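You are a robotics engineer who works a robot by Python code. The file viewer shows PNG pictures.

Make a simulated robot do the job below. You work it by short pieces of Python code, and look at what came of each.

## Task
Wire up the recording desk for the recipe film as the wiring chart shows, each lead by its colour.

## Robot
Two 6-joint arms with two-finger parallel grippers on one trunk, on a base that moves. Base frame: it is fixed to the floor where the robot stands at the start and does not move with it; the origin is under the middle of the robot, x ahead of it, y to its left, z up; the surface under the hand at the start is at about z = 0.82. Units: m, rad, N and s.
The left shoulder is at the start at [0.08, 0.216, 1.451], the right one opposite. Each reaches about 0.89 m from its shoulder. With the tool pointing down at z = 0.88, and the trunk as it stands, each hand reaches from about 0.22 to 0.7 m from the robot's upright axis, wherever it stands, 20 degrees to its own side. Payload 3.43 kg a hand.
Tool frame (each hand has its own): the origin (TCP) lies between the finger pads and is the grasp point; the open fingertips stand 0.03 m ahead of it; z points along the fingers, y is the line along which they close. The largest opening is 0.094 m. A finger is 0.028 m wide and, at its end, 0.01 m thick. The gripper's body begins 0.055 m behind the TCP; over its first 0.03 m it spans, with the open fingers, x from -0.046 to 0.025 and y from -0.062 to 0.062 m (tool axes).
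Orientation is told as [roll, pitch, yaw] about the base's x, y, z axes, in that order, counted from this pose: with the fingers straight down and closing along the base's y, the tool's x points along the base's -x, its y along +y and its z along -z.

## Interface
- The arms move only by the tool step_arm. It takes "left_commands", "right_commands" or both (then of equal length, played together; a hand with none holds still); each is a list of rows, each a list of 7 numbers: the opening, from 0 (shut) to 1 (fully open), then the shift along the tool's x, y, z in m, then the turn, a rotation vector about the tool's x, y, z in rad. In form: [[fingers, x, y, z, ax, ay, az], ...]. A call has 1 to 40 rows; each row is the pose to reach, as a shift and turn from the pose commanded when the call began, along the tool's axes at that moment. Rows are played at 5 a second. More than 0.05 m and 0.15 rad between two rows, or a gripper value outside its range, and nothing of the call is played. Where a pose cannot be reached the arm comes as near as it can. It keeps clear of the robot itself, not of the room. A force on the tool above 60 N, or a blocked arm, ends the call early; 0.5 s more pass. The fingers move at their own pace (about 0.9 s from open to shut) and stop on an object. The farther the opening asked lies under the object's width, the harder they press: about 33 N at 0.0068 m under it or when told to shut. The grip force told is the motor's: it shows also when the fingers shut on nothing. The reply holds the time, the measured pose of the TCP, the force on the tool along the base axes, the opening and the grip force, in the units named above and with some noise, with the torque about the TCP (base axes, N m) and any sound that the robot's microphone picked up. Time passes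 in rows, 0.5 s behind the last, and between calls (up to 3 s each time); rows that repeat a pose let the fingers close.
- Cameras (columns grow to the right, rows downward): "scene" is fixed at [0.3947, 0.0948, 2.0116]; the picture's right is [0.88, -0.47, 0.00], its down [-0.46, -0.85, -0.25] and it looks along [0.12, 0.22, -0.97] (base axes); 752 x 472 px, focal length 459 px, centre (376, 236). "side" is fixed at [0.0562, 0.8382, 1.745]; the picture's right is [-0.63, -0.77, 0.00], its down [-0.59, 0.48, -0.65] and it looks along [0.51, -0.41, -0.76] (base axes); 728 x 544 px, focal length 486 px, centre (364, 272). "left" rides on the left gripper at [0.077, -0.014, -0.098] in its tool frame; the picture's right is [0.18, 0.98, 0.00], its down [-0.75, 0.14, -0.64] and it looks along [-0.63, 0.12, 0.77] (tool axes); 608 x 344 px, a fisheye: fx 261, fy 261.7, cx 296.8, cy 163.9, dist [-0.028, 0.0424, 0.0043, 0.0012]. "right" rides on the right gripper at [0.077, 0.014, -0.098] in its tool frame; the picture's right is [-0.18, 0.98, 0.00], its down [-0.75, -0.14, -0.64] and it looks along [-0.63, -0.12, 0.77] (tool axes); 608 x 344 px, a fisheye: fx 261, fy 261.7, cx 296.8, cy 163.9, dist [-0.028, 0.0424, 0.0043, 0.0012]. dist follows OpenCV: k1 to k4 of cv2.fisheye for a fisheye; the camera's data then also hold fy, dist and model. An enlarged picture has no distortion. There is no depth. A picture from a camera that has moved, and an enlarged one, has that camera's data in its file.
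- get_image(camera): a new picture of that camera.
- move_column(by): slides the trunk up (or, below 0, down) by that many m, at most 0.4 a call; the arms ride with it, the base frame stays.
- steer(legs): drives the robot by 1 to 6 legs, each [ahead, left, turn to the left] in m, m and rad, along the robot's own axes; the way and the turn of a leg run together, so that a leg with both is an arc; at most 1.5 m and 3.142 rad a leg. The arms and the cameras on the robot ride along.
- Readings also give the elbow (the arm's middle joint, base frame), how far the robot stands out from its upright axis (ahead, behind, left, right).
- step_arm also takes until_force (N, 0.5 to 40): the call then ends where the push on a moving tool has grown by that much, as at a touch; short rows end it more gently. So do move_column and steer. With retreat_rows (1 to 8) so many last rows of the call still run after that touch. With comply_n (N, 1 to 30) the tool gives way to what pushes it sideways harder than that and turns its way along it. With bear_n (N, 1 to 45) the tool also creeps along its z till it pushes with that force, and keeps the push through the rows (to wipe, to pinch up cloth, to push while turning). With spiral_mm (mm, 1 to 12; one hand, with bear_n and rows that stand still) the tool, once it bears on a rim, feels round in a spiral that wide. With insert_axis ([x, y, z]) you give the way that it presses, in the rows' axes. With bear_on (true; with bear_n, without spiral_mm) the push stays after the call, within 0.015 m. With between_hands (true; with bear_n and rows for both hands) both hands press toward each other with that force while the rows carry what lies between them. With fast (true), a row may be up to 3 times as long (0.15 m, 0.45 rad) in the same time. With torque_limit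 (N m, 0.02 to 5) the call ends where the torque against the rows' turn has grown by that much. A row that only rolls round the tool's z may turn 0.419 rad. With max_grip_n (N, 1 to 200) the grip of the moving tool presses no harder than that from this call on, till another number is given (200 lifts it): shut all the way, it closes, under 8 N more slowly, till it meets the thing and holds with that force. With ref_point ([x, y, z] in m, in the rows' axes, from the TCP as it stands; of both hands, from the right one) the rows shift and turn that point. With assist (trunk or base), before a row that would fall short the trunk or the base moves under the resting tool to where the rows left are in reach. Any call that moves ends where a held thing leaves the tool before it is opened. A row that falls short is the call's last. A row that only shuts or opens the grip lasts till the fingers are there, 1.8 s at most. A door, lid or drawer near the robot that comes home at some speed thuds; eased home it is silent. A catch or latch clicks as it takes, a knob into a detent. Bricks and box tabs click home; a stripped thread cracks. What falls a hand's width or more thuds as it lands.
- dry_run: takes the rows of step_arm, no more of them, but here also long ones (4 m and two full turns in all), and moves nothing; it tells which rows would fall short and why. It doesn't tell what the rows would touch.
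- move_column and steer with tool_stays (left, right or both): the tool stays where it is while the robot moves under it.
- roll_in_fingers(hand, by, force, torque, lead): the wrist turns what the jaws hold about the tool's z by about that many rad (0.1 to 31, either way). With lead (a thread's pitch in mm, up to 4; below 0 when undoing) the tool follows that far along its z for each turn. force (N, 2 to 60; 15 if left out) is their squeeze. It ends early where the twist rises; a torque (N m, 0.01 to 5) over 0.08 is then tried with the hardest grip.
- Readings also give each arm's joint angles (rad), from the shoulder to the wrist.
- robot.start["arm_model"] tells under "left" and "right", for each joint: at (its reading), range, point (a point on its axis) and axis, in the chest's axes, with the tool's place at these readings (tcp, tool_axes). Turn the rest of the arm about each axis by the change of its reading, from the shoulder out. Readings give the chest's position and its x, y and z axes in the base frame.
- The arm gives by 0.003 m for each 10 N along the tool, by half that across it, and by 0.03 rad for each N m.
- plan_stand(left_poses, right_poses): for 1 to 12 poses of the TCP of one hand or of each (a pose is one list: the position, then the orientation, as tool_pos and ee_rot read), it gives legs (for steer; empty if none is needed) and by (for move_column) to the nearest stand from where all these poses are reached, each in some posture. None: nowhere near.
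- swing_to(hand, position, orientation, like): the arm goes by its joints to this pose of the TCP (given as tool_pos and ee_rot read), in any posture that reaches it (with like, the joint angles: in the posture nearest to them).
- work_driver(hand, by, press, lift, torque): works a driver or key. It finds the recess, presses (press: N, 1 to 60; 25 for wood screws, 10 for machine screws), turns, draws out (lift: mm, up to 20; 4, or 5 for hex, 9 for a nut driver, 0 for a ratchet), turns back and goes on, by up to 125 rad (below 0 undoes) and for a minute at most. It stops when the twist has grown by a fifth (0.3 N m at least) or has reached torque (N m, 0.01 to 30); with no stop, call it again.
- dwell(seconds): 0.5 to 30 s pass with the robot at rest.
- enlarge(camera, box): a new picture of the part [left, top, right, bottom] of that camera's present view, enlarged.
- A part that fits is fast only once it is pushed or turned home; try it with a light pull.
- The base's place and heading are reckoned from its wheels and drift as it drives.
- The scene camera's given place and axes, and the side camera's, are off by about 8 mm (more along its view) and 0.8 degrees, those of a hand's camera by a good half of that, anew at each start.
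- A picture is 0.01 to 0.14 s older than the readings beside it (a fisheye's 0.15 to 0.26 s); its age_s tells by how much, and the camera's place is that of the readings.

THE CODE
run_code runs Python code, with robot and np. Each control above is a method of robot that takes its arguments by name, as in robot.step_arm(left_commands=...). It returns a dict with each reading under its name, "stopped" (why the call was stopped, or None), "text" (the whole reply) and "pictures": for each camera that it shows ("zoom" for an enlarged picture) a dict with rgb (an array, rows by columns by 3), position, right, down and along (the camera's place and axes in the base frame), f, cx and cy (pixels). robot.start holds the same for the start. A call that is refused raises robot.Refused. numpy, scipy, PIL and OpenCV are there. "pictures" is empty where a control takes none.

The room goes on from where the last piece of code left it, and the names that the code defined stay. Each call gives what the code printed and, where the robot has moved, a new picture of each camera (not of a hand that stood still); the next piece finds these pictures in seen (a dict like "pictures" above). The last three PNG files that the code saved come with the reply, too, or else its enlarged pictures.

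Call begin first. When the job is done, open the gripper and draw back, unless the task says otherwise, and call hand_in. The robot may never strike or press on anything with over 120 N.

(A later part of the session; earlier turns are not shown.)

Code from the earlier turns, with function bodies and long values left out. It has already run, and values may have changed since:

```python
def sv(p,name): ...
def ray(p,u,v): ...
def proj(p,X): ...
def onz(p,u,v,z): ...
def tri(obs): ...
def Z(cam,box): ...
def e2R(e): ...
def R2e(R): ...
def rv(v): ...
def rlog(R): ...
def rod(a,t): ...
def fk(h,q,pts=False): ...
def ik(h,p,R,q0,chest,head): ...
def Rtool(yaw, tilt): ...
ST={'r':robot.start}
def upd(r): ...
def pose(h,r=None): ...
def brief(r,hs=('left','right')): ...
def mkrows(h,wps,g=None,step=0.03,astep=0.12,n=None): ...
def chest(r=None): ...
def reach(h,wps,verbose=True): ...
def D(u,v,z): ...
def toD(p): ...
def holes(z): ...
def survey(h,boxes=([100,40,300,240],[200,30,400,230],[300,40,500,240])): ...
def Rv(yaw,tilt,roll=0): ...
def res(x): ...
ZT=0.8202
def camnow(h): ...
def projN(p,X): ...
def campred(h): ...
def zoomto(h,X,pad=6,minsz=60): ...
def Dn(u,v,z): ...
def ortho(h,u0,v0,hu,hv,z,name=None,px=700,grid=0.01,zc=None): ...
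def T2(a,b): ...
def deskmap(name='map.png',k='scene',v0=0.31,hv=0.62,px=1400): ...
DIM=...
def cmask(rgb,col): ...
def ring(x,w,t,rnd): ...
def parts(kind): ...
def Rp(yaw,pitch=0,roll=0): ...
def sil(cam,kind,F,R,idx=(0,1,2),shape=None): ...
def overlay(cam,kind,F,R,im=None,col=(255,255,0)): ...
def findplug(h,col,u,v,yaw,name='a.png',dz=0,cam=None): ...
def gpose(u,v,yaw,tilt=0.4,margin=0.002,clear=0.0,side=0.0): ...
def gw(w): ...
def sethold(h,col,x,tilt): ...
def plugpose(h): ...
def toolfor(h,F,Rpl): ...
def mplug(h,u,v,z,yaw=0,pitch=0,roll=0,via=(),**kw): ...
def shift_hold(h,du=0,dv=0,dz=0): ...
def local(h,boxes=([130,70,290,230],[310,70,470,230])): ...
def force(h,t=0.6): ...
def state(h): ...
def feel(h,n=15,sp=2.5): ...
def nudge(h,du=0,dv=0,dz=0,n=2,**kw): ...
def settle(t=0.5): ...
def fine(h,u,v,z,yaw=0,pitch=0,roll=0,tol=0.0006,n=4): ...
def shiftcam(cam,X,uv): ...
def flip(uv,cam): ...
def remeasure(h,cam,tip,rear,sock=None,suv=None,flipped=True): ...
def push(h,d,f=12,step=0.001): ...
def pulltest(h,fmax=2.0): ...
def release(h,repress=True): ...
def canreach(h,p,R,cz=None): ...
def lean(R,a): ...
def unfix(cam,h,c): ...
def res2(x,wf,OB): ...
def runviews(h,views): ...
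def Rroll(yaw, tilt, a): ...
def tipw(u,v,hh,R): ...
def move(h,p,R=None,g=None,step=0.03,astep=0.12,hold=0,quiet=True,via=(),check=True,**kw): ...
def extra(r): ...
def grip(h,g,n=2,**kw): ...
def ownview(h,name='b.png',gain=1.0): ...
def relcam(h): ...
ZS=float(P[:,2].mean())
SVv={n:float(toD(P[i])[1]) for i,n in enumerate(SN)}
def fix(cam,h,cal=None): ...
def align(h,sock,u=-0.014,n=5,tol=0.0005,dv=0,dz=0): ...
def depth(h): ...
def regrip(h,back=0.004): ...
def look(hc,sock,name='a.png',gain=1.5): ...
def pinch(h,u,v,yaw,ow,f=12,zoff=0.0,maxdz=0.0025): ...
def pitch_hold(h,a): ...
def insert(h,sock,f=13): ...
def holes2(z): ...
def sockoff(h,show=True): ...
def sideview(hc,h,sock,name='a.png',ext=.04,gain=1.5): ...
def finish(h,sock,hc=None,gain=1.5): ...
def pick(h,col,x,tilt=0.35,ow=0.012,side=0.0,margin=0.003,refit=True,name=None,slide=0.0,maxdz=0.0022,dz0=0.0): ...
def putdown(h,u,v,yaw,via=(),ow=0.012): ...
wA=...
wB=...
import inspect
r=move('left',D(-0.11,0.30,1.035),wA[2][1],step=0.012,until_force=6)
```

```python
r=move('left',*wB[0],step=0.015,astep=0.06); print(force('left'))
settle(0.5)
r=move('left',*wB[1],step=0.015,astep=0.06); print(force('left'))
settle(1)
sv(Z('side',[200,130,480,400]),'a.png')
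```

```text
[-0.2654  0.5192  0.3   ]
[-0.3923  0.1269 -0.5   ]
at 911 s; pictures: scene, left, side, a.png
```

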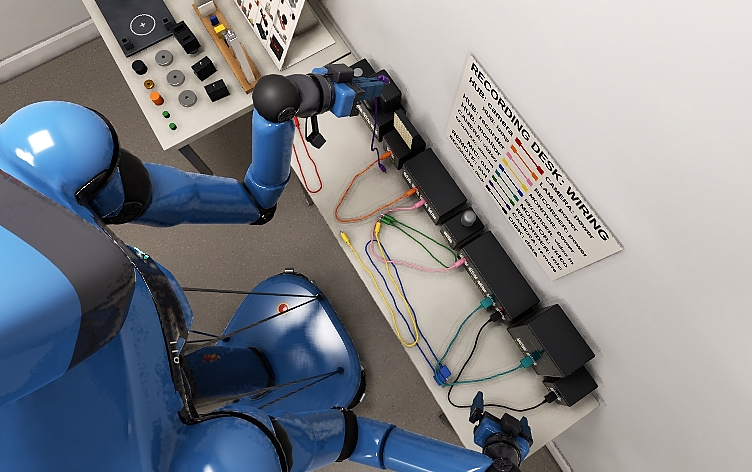

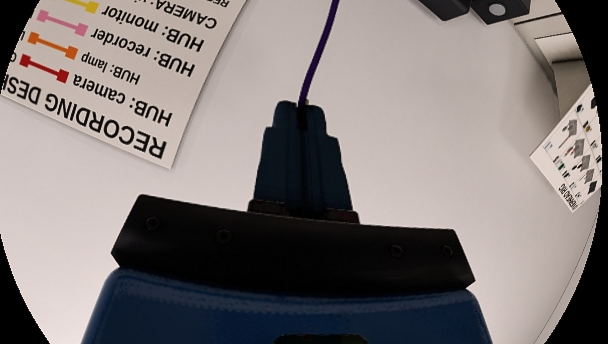

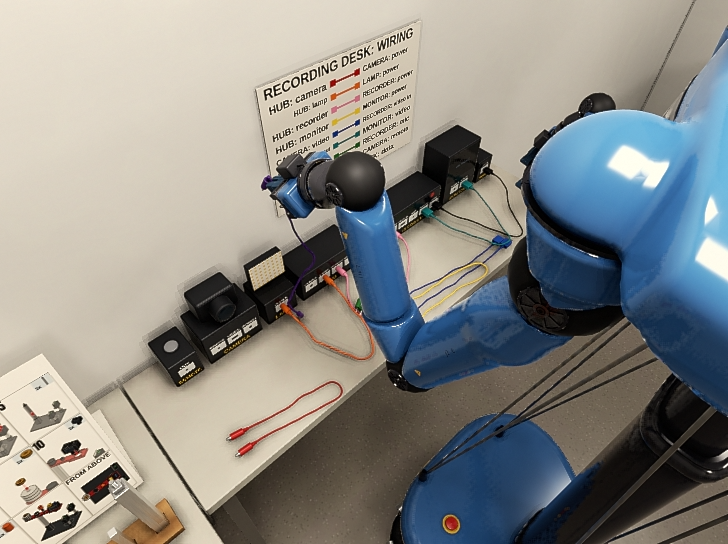

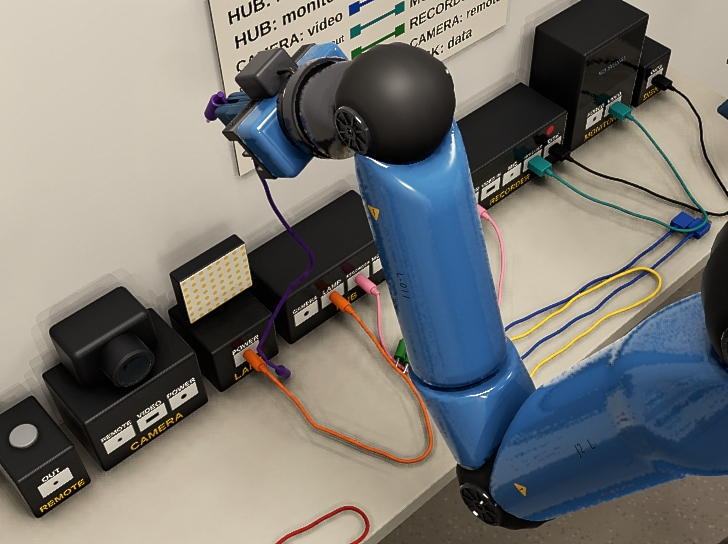

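```python
p,R=pose('left'); print(toD(p))
for (u,v,z) in [(-0.10,0.55,1.31),(-0.12,0.55,1.31),(-0.12,0.66,1.31),(-0.10,0.68,1.31),(-0.10,0.68,1.25)]:
    for yaw,t in [(0.4,1.0),(0.2,1.05),(0.3,1.2),(0.3,1.35)]:
        print((u,v,z),yaw,t,np.round(reach('left',[(D(u,v,z),Rv(yaw,t))])[0],4))
print(R, Rv(0.3,1.0))
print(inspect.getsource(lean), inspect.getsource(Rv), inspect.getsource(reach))
```

```text
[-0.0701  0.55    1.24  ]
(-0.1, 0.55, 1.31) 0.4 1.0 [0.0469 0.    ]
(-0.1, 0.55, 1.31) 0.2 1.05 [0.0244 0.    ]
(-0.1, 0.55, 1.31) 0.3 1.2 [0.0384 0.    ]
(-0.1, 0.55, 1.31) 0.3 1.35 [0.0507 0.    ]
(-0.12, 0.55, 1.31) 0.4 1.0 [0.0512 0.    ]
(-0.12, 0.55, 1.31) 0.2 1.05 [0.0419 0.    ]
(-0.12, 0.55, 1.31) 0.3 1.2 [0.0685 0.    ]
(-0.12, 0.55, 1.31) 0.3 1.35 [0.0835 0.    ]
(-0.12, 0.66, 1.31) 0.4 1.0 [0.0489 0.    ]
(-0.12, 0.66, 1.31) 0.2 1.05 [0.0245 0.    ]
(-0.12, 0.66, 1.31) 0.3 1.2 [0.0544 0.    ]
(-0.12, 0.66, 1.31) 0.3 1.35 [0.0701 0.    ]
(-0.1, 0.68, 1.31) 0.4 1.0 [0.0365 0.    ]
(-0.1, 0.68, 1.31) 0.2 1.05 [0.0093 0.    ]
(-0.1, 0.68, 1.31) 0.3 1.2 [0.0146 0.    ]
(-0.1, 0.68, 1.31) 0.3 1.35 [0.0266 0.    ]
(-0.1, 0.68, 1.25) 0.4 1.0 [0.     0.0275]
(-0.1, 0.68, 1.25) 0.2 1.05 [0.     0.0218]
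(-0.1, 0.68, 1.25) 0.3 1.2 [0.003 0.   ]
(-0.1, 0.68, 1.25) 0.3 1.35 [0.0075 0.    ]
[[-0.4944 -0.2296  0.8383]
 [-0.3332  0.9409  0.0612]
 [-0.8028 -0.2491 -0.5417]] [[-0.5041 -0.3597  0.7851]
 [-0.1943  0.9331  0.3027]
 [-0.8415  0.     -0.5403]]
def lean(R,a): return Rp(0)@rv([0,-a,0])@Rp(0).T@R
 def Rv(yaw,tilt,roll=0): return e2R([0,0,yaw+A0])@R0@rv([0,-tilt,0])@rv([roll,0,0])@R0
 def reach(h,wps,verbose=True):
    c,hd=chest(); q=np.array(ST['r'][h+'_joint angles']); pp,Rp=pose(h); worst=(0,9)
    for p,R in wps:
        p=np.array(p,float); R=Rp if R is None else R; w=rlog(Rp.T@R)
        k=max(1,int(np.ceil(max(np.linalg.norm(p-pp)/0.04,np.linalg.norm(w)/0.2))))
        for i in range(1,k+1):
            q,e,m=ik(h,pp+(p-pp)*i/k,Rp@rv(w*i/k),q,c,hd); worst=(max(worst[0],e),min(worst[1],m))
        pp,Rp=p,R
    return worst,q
at 911 s; pictures: none, as the robot has not moved
```

```python
print(chest())
r=upd(robot.move_column(by=0.07)); print(r['stopped'],chest(),toD(pose('left')[0]))
tgt=(D(-0.10,0.66,1.31),Rv(0.25,1.0))
print(reach('left',[tgt])[0])
move('left',*tgt,step=0.008,astep=0.04); settle(1.5)
sv(Z('side',[130,130,410,420]),'a.png')
```

```text
(array([0.1006, 0.271 , 1.3893]), np.float64(0.06905601868425902))
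None (array([0.1004, 0.2713, 1.4594]), np.float64(0.06905601868425902)) [-0.0704  0.5502  1.3089]
(np.float64(6.7047785675363155e-06), np.float64(0.017338536461921183))
at 919 s; pictures: scene, right, left, side, a.png
```

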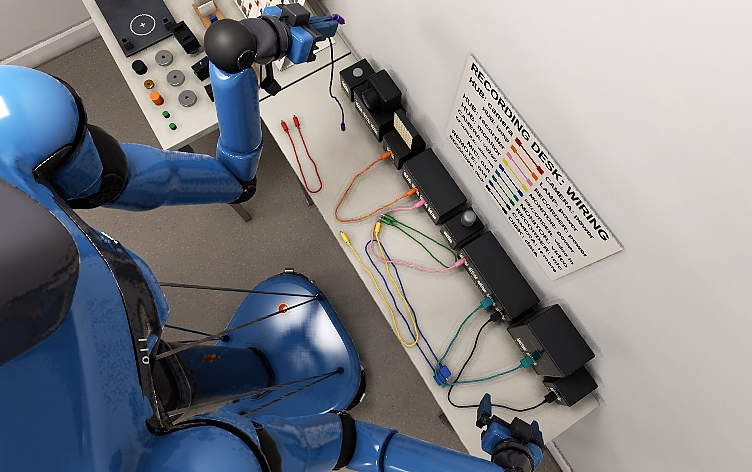

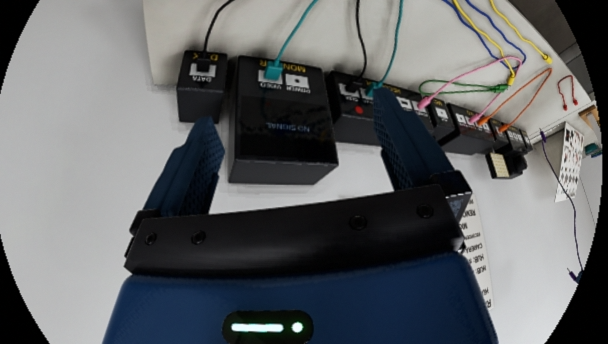

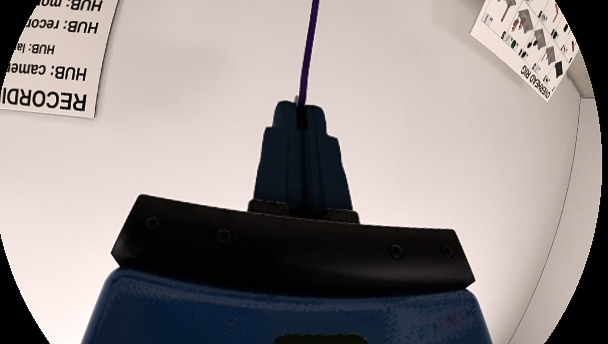

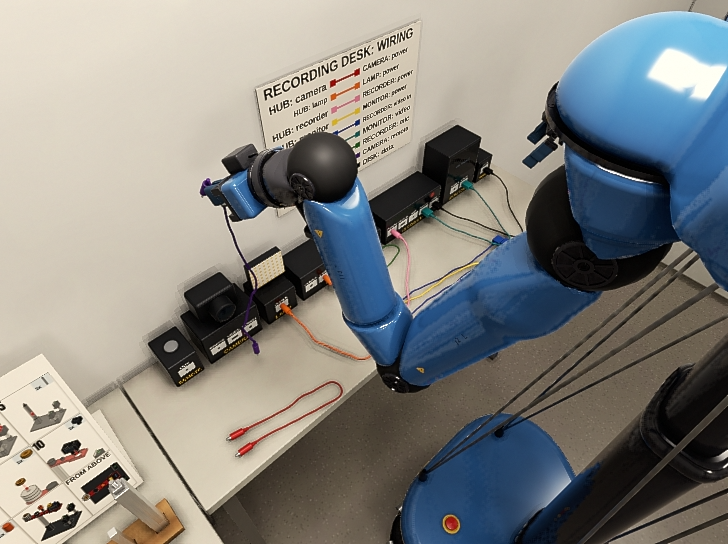

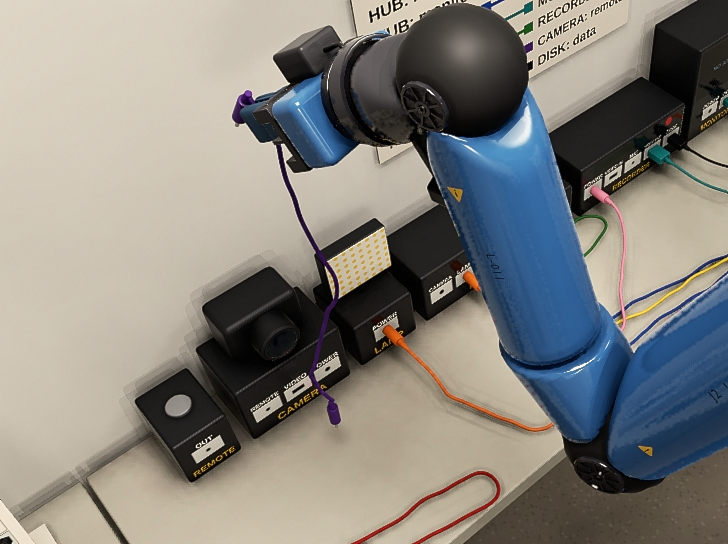

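```python
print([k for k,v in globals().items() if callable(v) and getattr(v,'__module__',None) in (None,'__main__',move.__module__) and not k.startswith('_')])
def rayw(cam,px):
    d=np.array(cam['along'])+np.array(cam['right'])*(px[0]-cam['cx'])/cam['f']+np.array(cam['down'])*(px[1]-cam['cy'])/cam['f']
    return np.array(cam['position']),d/np.linalg.norm(d)
def tri2(rays):
    A=sum(np.eye(3)-np.outer(d,d) for o,d in rays); b=sum((np.eye(3)-np.outer(d,d))@o for o,d in rays)
    return np.linalg.solve(A,b)
print(toD(tri2([rayw(seen['scene'],(342,127)),rayw(seen['side'],(255,349))])), toD(pose('left')[0]))
print(ST['r']['left_elbow'] if 'left_elbow' in ST['r'] else [k for k in ST['r']])
for u,v,z in [(-.095,.87,1.31),(-.095,.87,1.27),(-.095,.80,1.20)]:
    for yaw,t in [(0.5,1.0),(0.7,0.9),(0.9,0.8)]:
        w,q=reach('left',[(D(u,v,z),Rv(yaw,t))]); print(u,v,z,yaw,t,np.round(w,4))
```

```text
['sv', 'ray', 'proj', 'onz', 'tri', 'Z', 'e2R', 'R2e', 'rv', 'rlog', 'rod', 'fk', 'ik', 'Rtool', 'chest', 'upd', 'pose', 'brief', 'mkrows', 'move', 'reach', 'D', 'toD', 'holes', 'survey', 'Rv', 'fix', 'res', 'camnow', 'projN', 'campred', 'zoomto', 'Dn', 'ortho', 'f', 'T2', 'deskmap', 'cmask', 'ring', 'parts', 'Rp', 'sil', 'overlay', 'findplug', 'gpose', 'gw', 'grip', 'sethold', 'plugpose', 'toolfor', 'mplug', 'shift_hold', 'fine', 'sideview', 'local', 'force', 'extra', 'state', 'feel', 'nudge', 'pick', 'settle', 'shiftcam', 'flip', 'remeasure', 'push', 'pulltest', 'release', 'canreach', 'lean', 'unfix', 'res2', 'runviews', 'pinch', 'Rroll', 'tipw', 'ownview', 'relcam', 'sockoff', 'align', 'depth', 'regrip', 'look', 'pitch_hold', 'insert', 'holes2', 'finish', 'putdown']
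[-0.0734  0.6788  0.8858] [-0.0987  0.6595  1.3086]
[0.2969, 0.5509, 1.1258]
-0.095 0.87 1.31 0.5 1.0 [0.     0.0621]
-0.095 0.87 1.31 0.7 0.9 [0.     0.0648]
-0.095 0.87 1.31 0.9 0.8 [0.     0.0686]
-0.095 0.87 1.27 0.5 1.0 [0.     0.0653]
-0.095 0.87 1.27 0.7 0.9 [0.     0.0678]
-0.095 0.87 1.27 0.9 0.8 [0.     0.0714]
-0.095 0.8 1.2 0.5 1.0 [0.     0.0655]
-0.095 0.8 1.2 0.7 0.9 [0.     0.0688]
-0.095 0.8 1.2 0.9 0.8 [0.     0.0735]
at 919 s; pictures: none, as the robot has not moved
```

```python
move('left',D(-.095,.85,1.31),Rv(.8,.9),step=0.008,astep=0.04); settle(2)
b=tri2([rayw(seen['scene'],(342,127)),rayw(seen['side'],(255,349))])
move('left',D(-.095,.85,1.275),Rv(.8,.9),step=0.005); settle(0.5)
sv(Z('side',[60,230,340,480]),'a.png')
print(force('left'),ST['r']['left_elbow'])
```

```text
[ 0.0068  0.0998 -0.3   ] [0.3127, 0.6042, 1.1475]
at 933 s; pictures: scene, left, side, a.png
```

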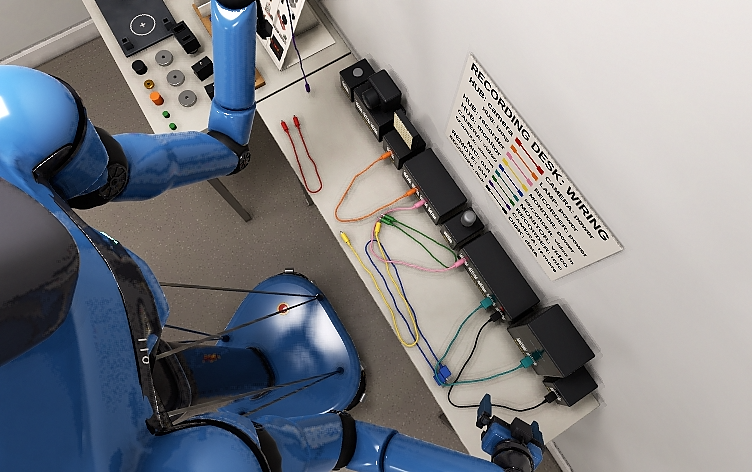

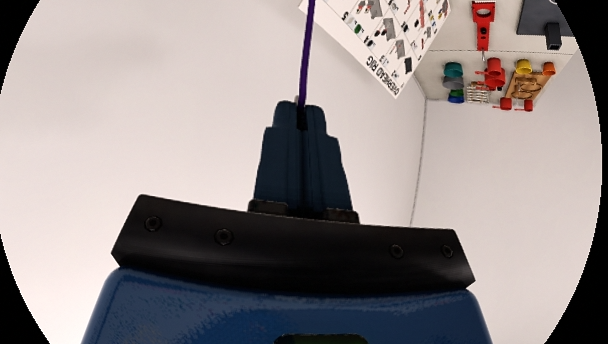

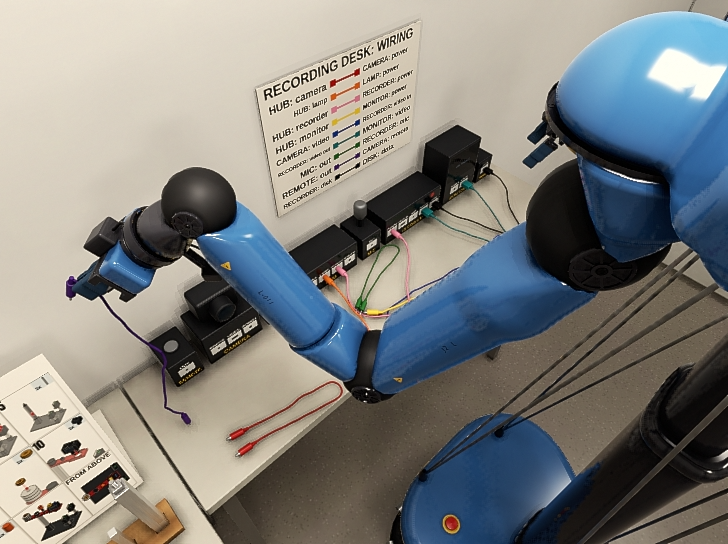

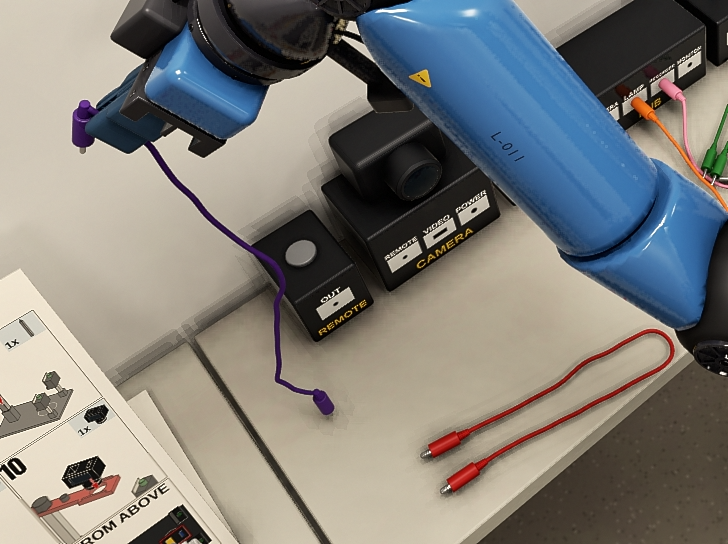

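```python
move('left',D(-.085,.78,1.225),Rv(.8,.9),via=[(D(-.092,.835,1.262),Rv(.8,.9))],step=0.005); settle(0.5)
sv(Z('side',[90,230,370,480]),'a.png')
print(force('left'))
```

```text
[-0.1588  0.6122 -0.2   ]
at 941 s; pictures: scene, left, side, a.png
```

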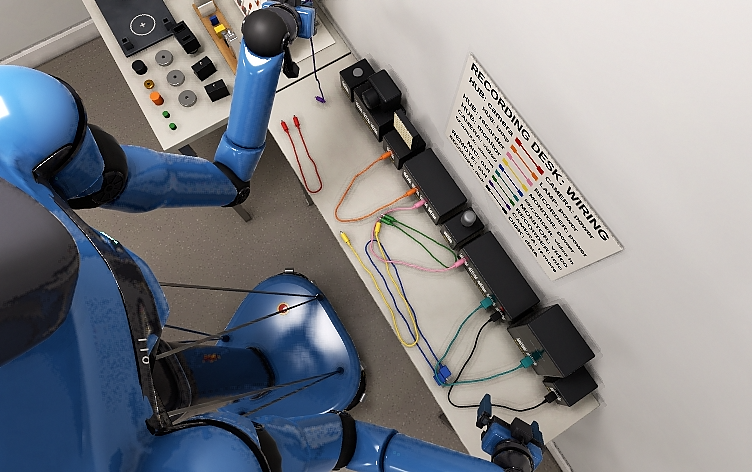

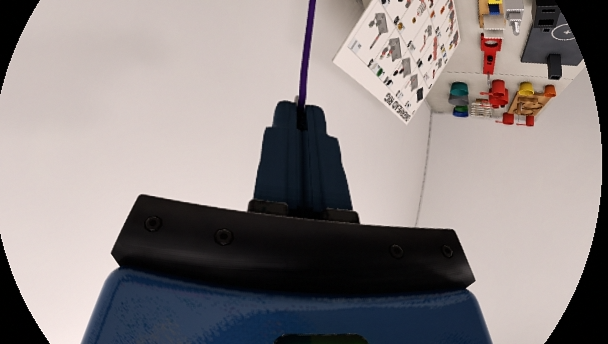

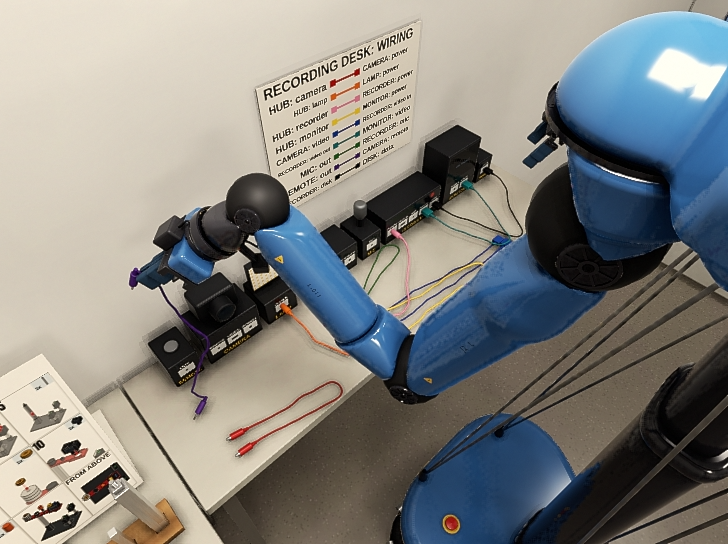

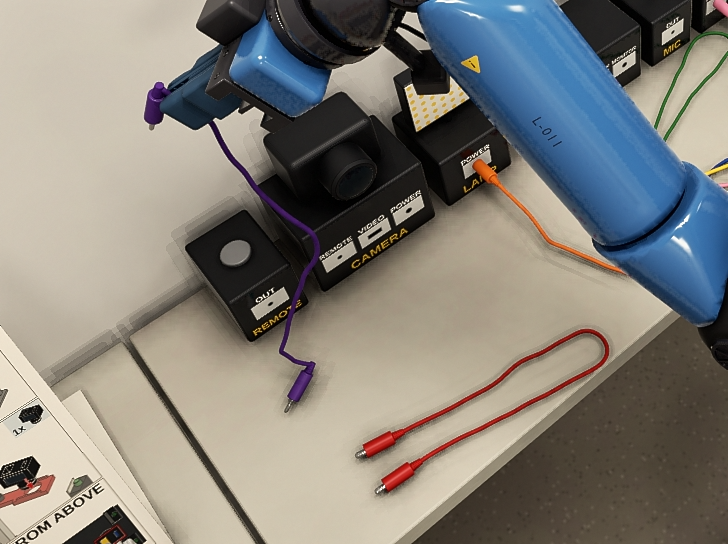

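```python
w=[(D(-.07,.70,1.17),Rv(.9,.8)),(D(-.065,.62,1.09),Rv(1.0,.6))]
print(reach('left',w)[0])
move('left',*w[1],via=w[:1],step=0.008,astep=0.04); settle(0.5)
sv(Z('side',[130,230,410,480]),'a.png')
print(force('left'))
```

```text
(np.float64(9.276559893830633e-06), np.float64(0.2208338004866799))
[-0.7914  0.1541 -1.    ]
at 948 s; pictures: scene, left, side, a.png
```

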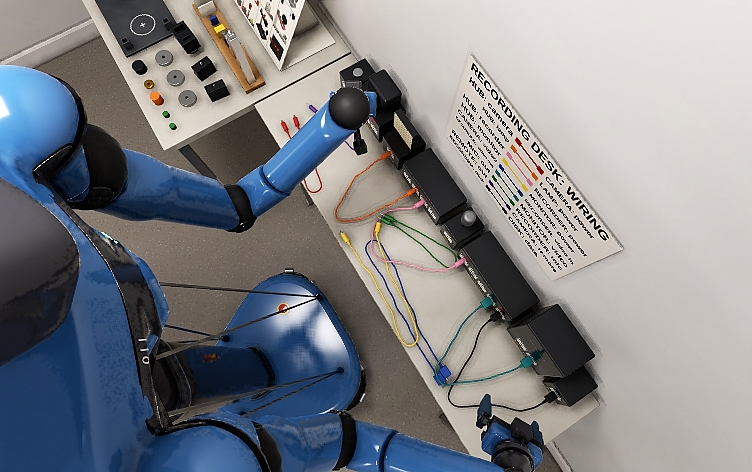

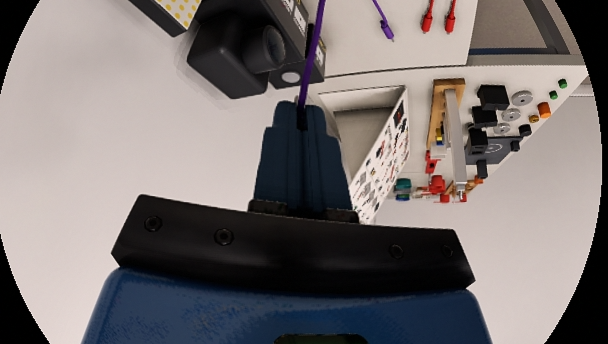

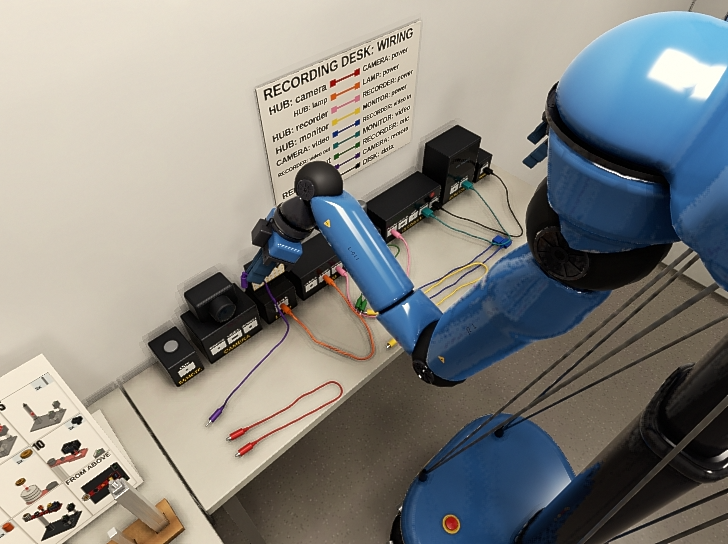

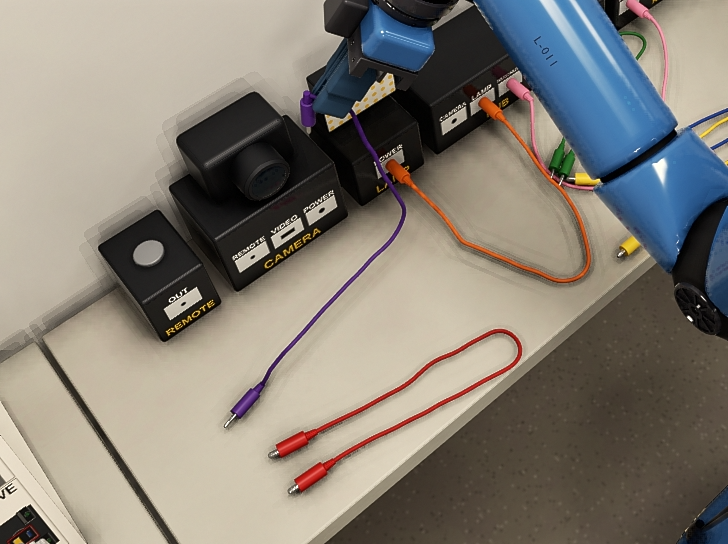

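```python
move('left',D(-.065,.65,1.08),lean(Rv(1.2,0.35),0.2),step=0.008,astep=0.04)
r=upd(robot.move_column(by=-0.07)); print(r['stopped'],chest(),toD(pose('left')[0]))
w=[(D(-.068,.71,0.96),lean(Rv(1.25,0.2),0.25)),(D(-.068,.765,0.915),lean(Rv(1.25,0.1),0.2))]
print(reach('left',w)[0])
r=move('left',*w[1],via=w[:1],step=0.008,astep=0.04,until_force=5); print(r['stopped']); settle(0.5)
sv(Z('side',[130,260,380,480]),'a.png')
print(force('left'))
```

```text
None (array([0.0997, 0.2702, 1.3915]), np.float64(0.06905601868425902)) [-0.0646  0.6511  1.0116]
(np.float64(1.984432755813508e-05), np.float64(0.28714127563907055))
None
[-0.0136 -0.1995  0.    ]
at 960 s; pictures: scene, right, left, side, a.png
```

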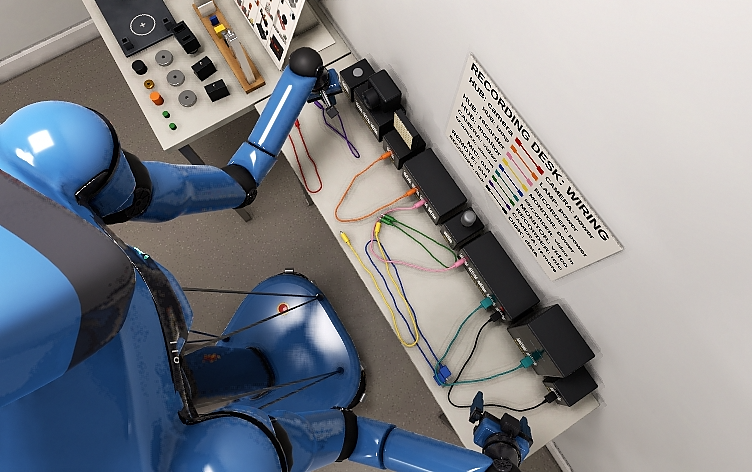

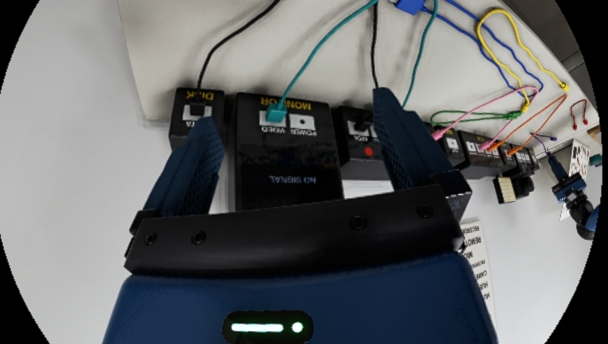

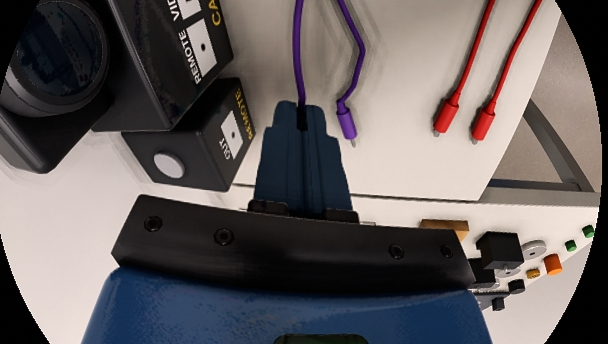

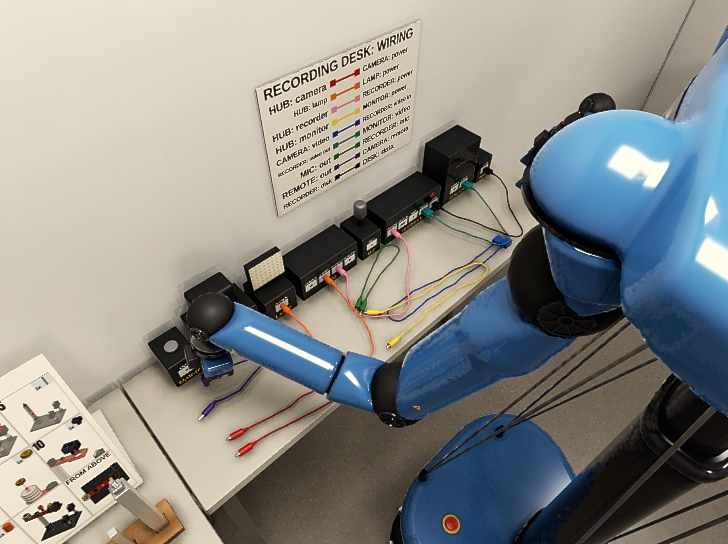

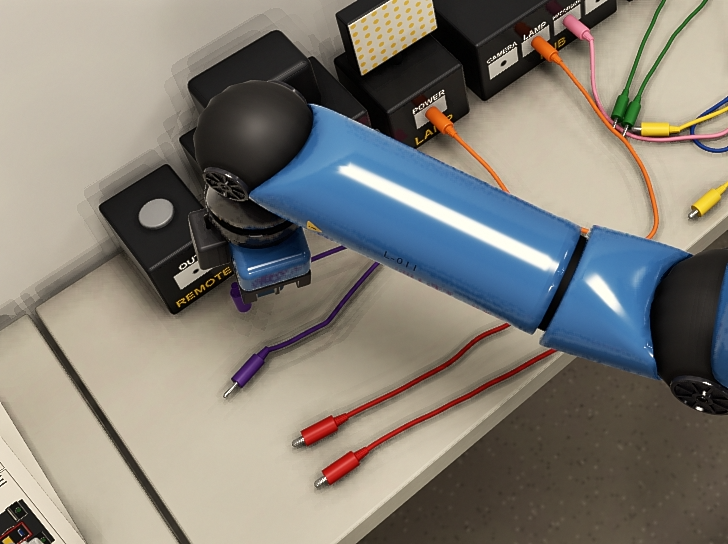

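```python
R=lean(Rv(1.2,0.0),0.12)
w=[(D(-.058,.785,0.905),R),(D(-.058,.785,0.894),R),(D(-.062,.765,0.882),R),(D(-.068,.745,0.868),R),(D(-.07,.738,0.855),R)]
r=move('left',*w[-1],via=w[:-1],step=0.004,astep=0.04,until_force=4); print(r['stopped'],toD(pose('left')[0])); settle(0.3)
grip('left',gw(.016),2,max_grip_n=200)
p,R=pose('left'); move('left',p+[-0.005,0,0.03],R,step=0.006); 
move('left',D(-.10,.76,.95),Rv(1.3,0.35),g=gw(0.03),hold=2); settle(0.6)
ortho('left',-0.11,0.74,0.13,0.15,ZT+.006,'a.png')
```

```text
None [-0.0682  0.7373  0.8542]
Traceback (most recent call last):
  File "code101", line 3, in <module>
    r=move('left',*w[-1],via=w[:-1],step=0.004,astep=0.04,until_force=4); print(r['stopped'],toD(pose('left')[0])); settle(0.3)
                                                                                                                    ~~~~~~^^^^^
  File "code25", line 2, in settle
    def settle(t=0.5): return upd(robot.dwell(seconds=t))
                                  ~~~~~~~~~~~^^^^^^^^^^^
Refused: 0.3 is not a number from 0.5 to 30
at 969 s; pictures: scene, left, side
```

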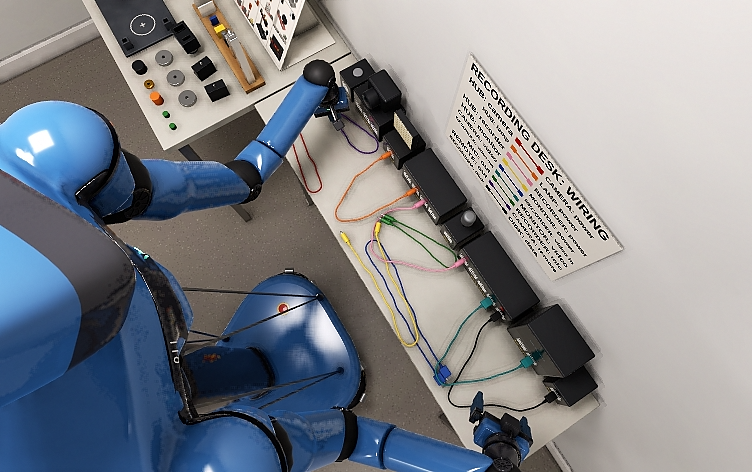

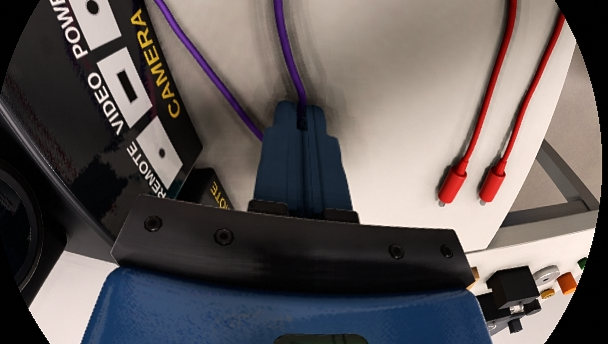

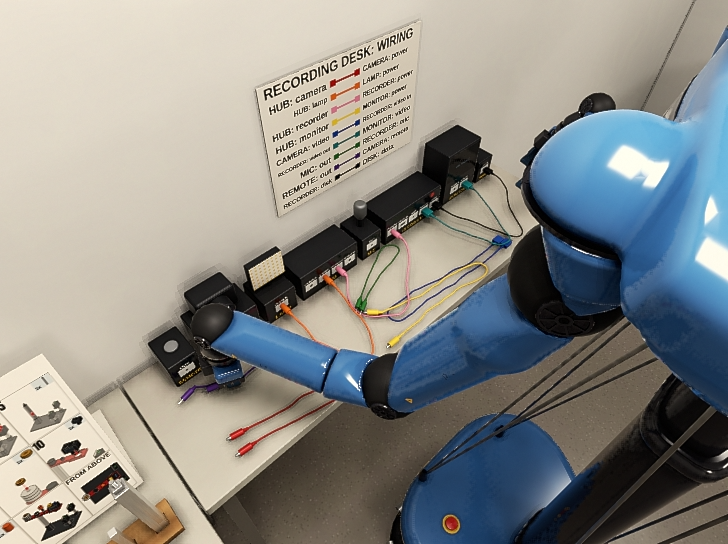

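```python
R=lean(Rv(1.35,0.0),0.1)
r=move('left',D(-.105,.722,0.855),R,step=0.004,astep=0.04,until_force=4); print(r['stopped']); settle(0.5)
grip('left',gw(.016),2,max_grip_n=200)
p,R=pose('left'); move('left',p+[-0.003,0,0.03],R,step=0.006); 
move('left',D(-.11,.78,.95),Rv(1.3,0.35),g=gw(0.03),hold=2); settle(0.6)
ortho('left',-0.11,0.74,0.13,0.15,ZT+.006,'a.png')
```

```text
None
  grip w=0.0164 f=0
at 976 s; pictures: scene, left, side, a.png
```

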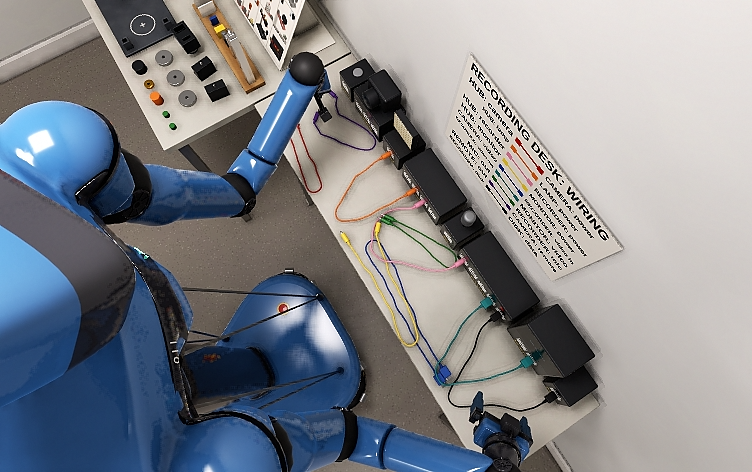

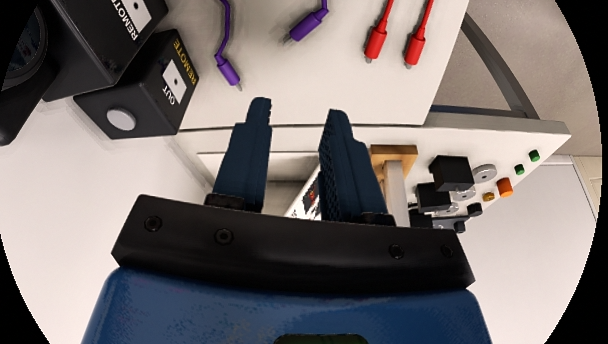

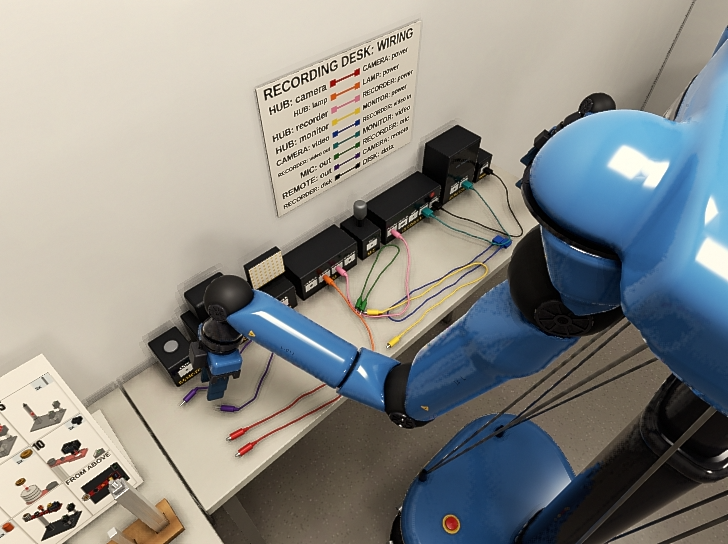

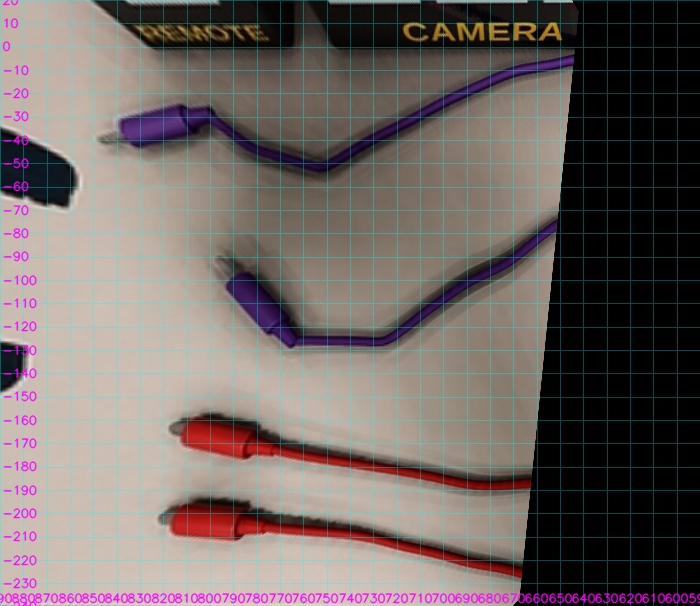

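```python
h='left'
p,R=gpose(-.165,.809,1.45,0.33)
move(h,p+[0,0,0.05],R,g=gw(.025),hold=2); settle(0.6)
x=findplug(h,'red',-.165,.809,1.45,name='a.png')
x=pick(h,'red',x,tilt=0.33,ow=0.012,margin=0.0025,name='b.png')
p,R=pose(h); move(h,p+[0,0,0.04],R,step=0.008,hold=1); settle(0.5)
ownview(h,'c.png')
```

```text
plug red u,v,yaw [-0.164   0.8074  1.3547] fill 0.981
plug red u,v,yaw [-0.1638  0.8077  1.3561] fill 0.979
touch dz -0.0008
  grip w=0.0114 f=33
hold [-0.0165  0.      0.0334]
at 986 s; pictures: scene, left, side, a.png, b.png, c.png
```

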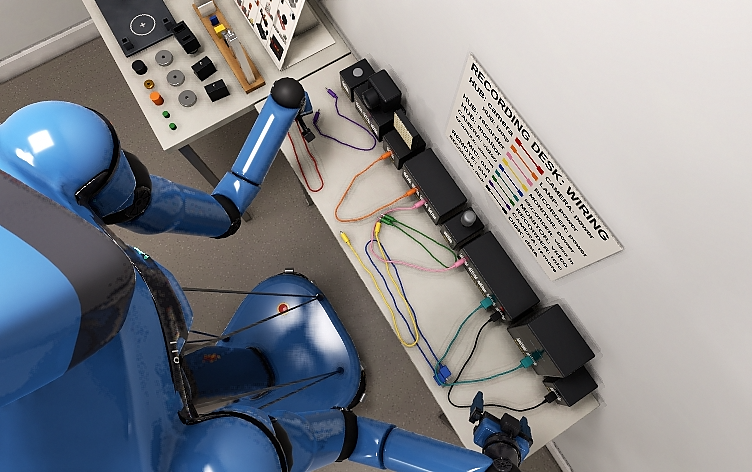

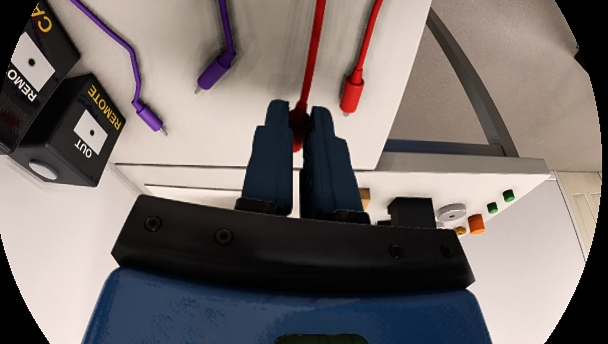

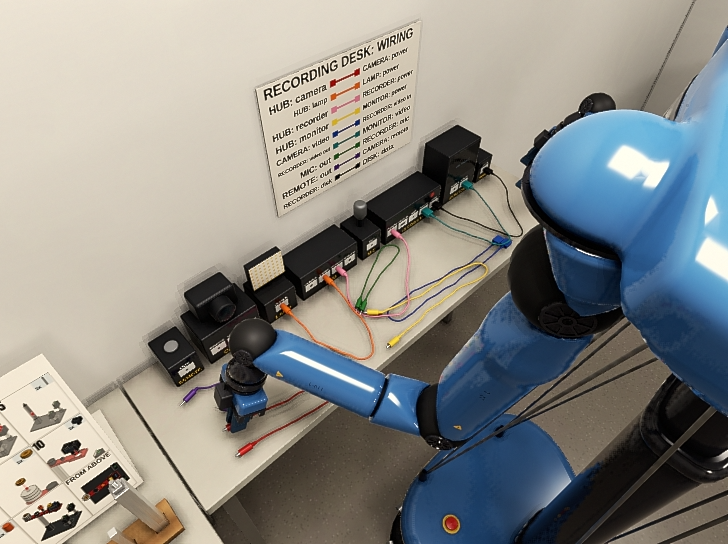

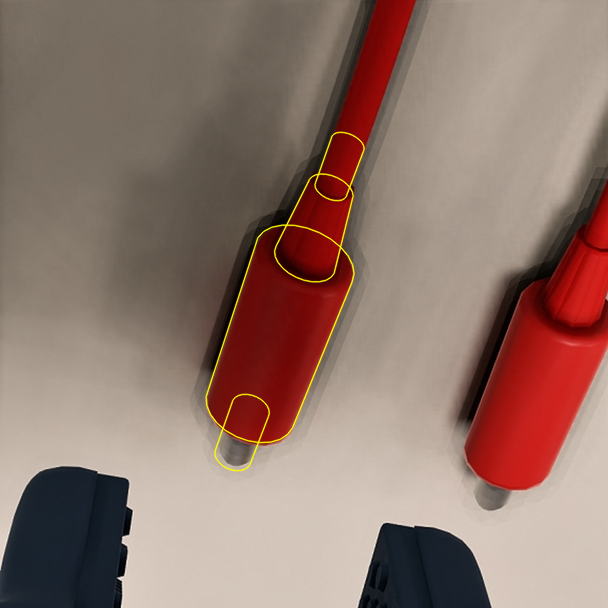

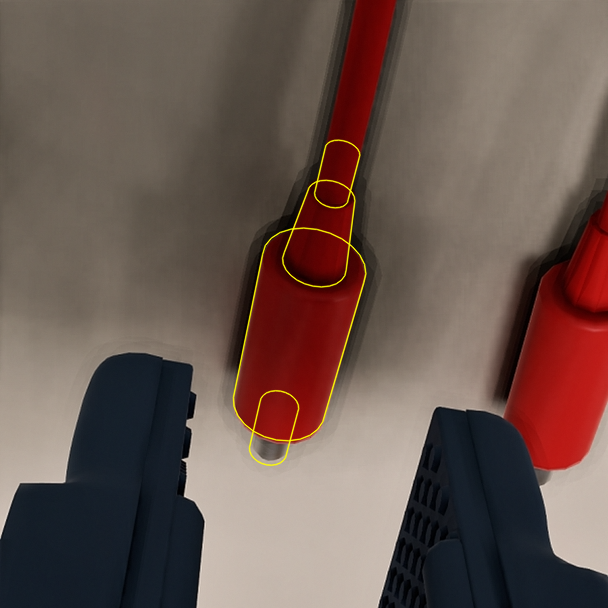

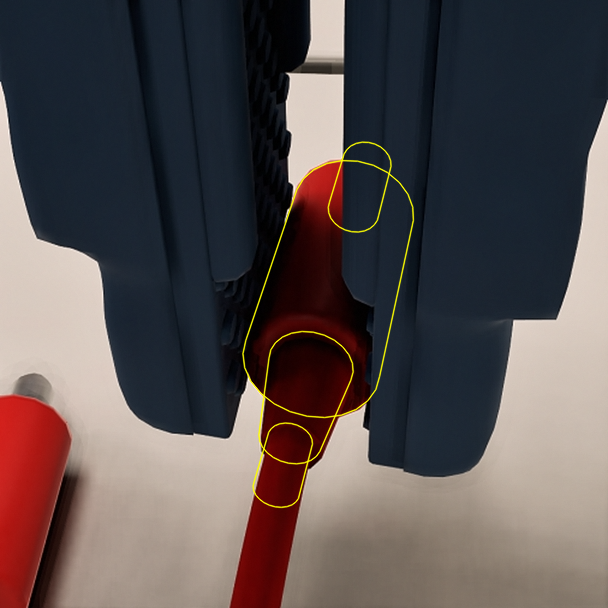

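```python
v=SVv['hubC']
mplug(h,-.08,.64,1.0,0.7,via=[(-.12,.78,.96,1.2)],step=0.015,astep=0.06)
mplug(h,-.04,v,ZS+.02,0,via=[(-.06,.52,.96,0.2)],step=0.015,astep=0.06)
print(force(h)); settle(0.5)
sv(Z('side',[160,230,440,480]),'a.png')
```

```text
[-0.3333 -0.4785  0.4   ]
at 995 s; pictures: scene, left, side, a.png
```

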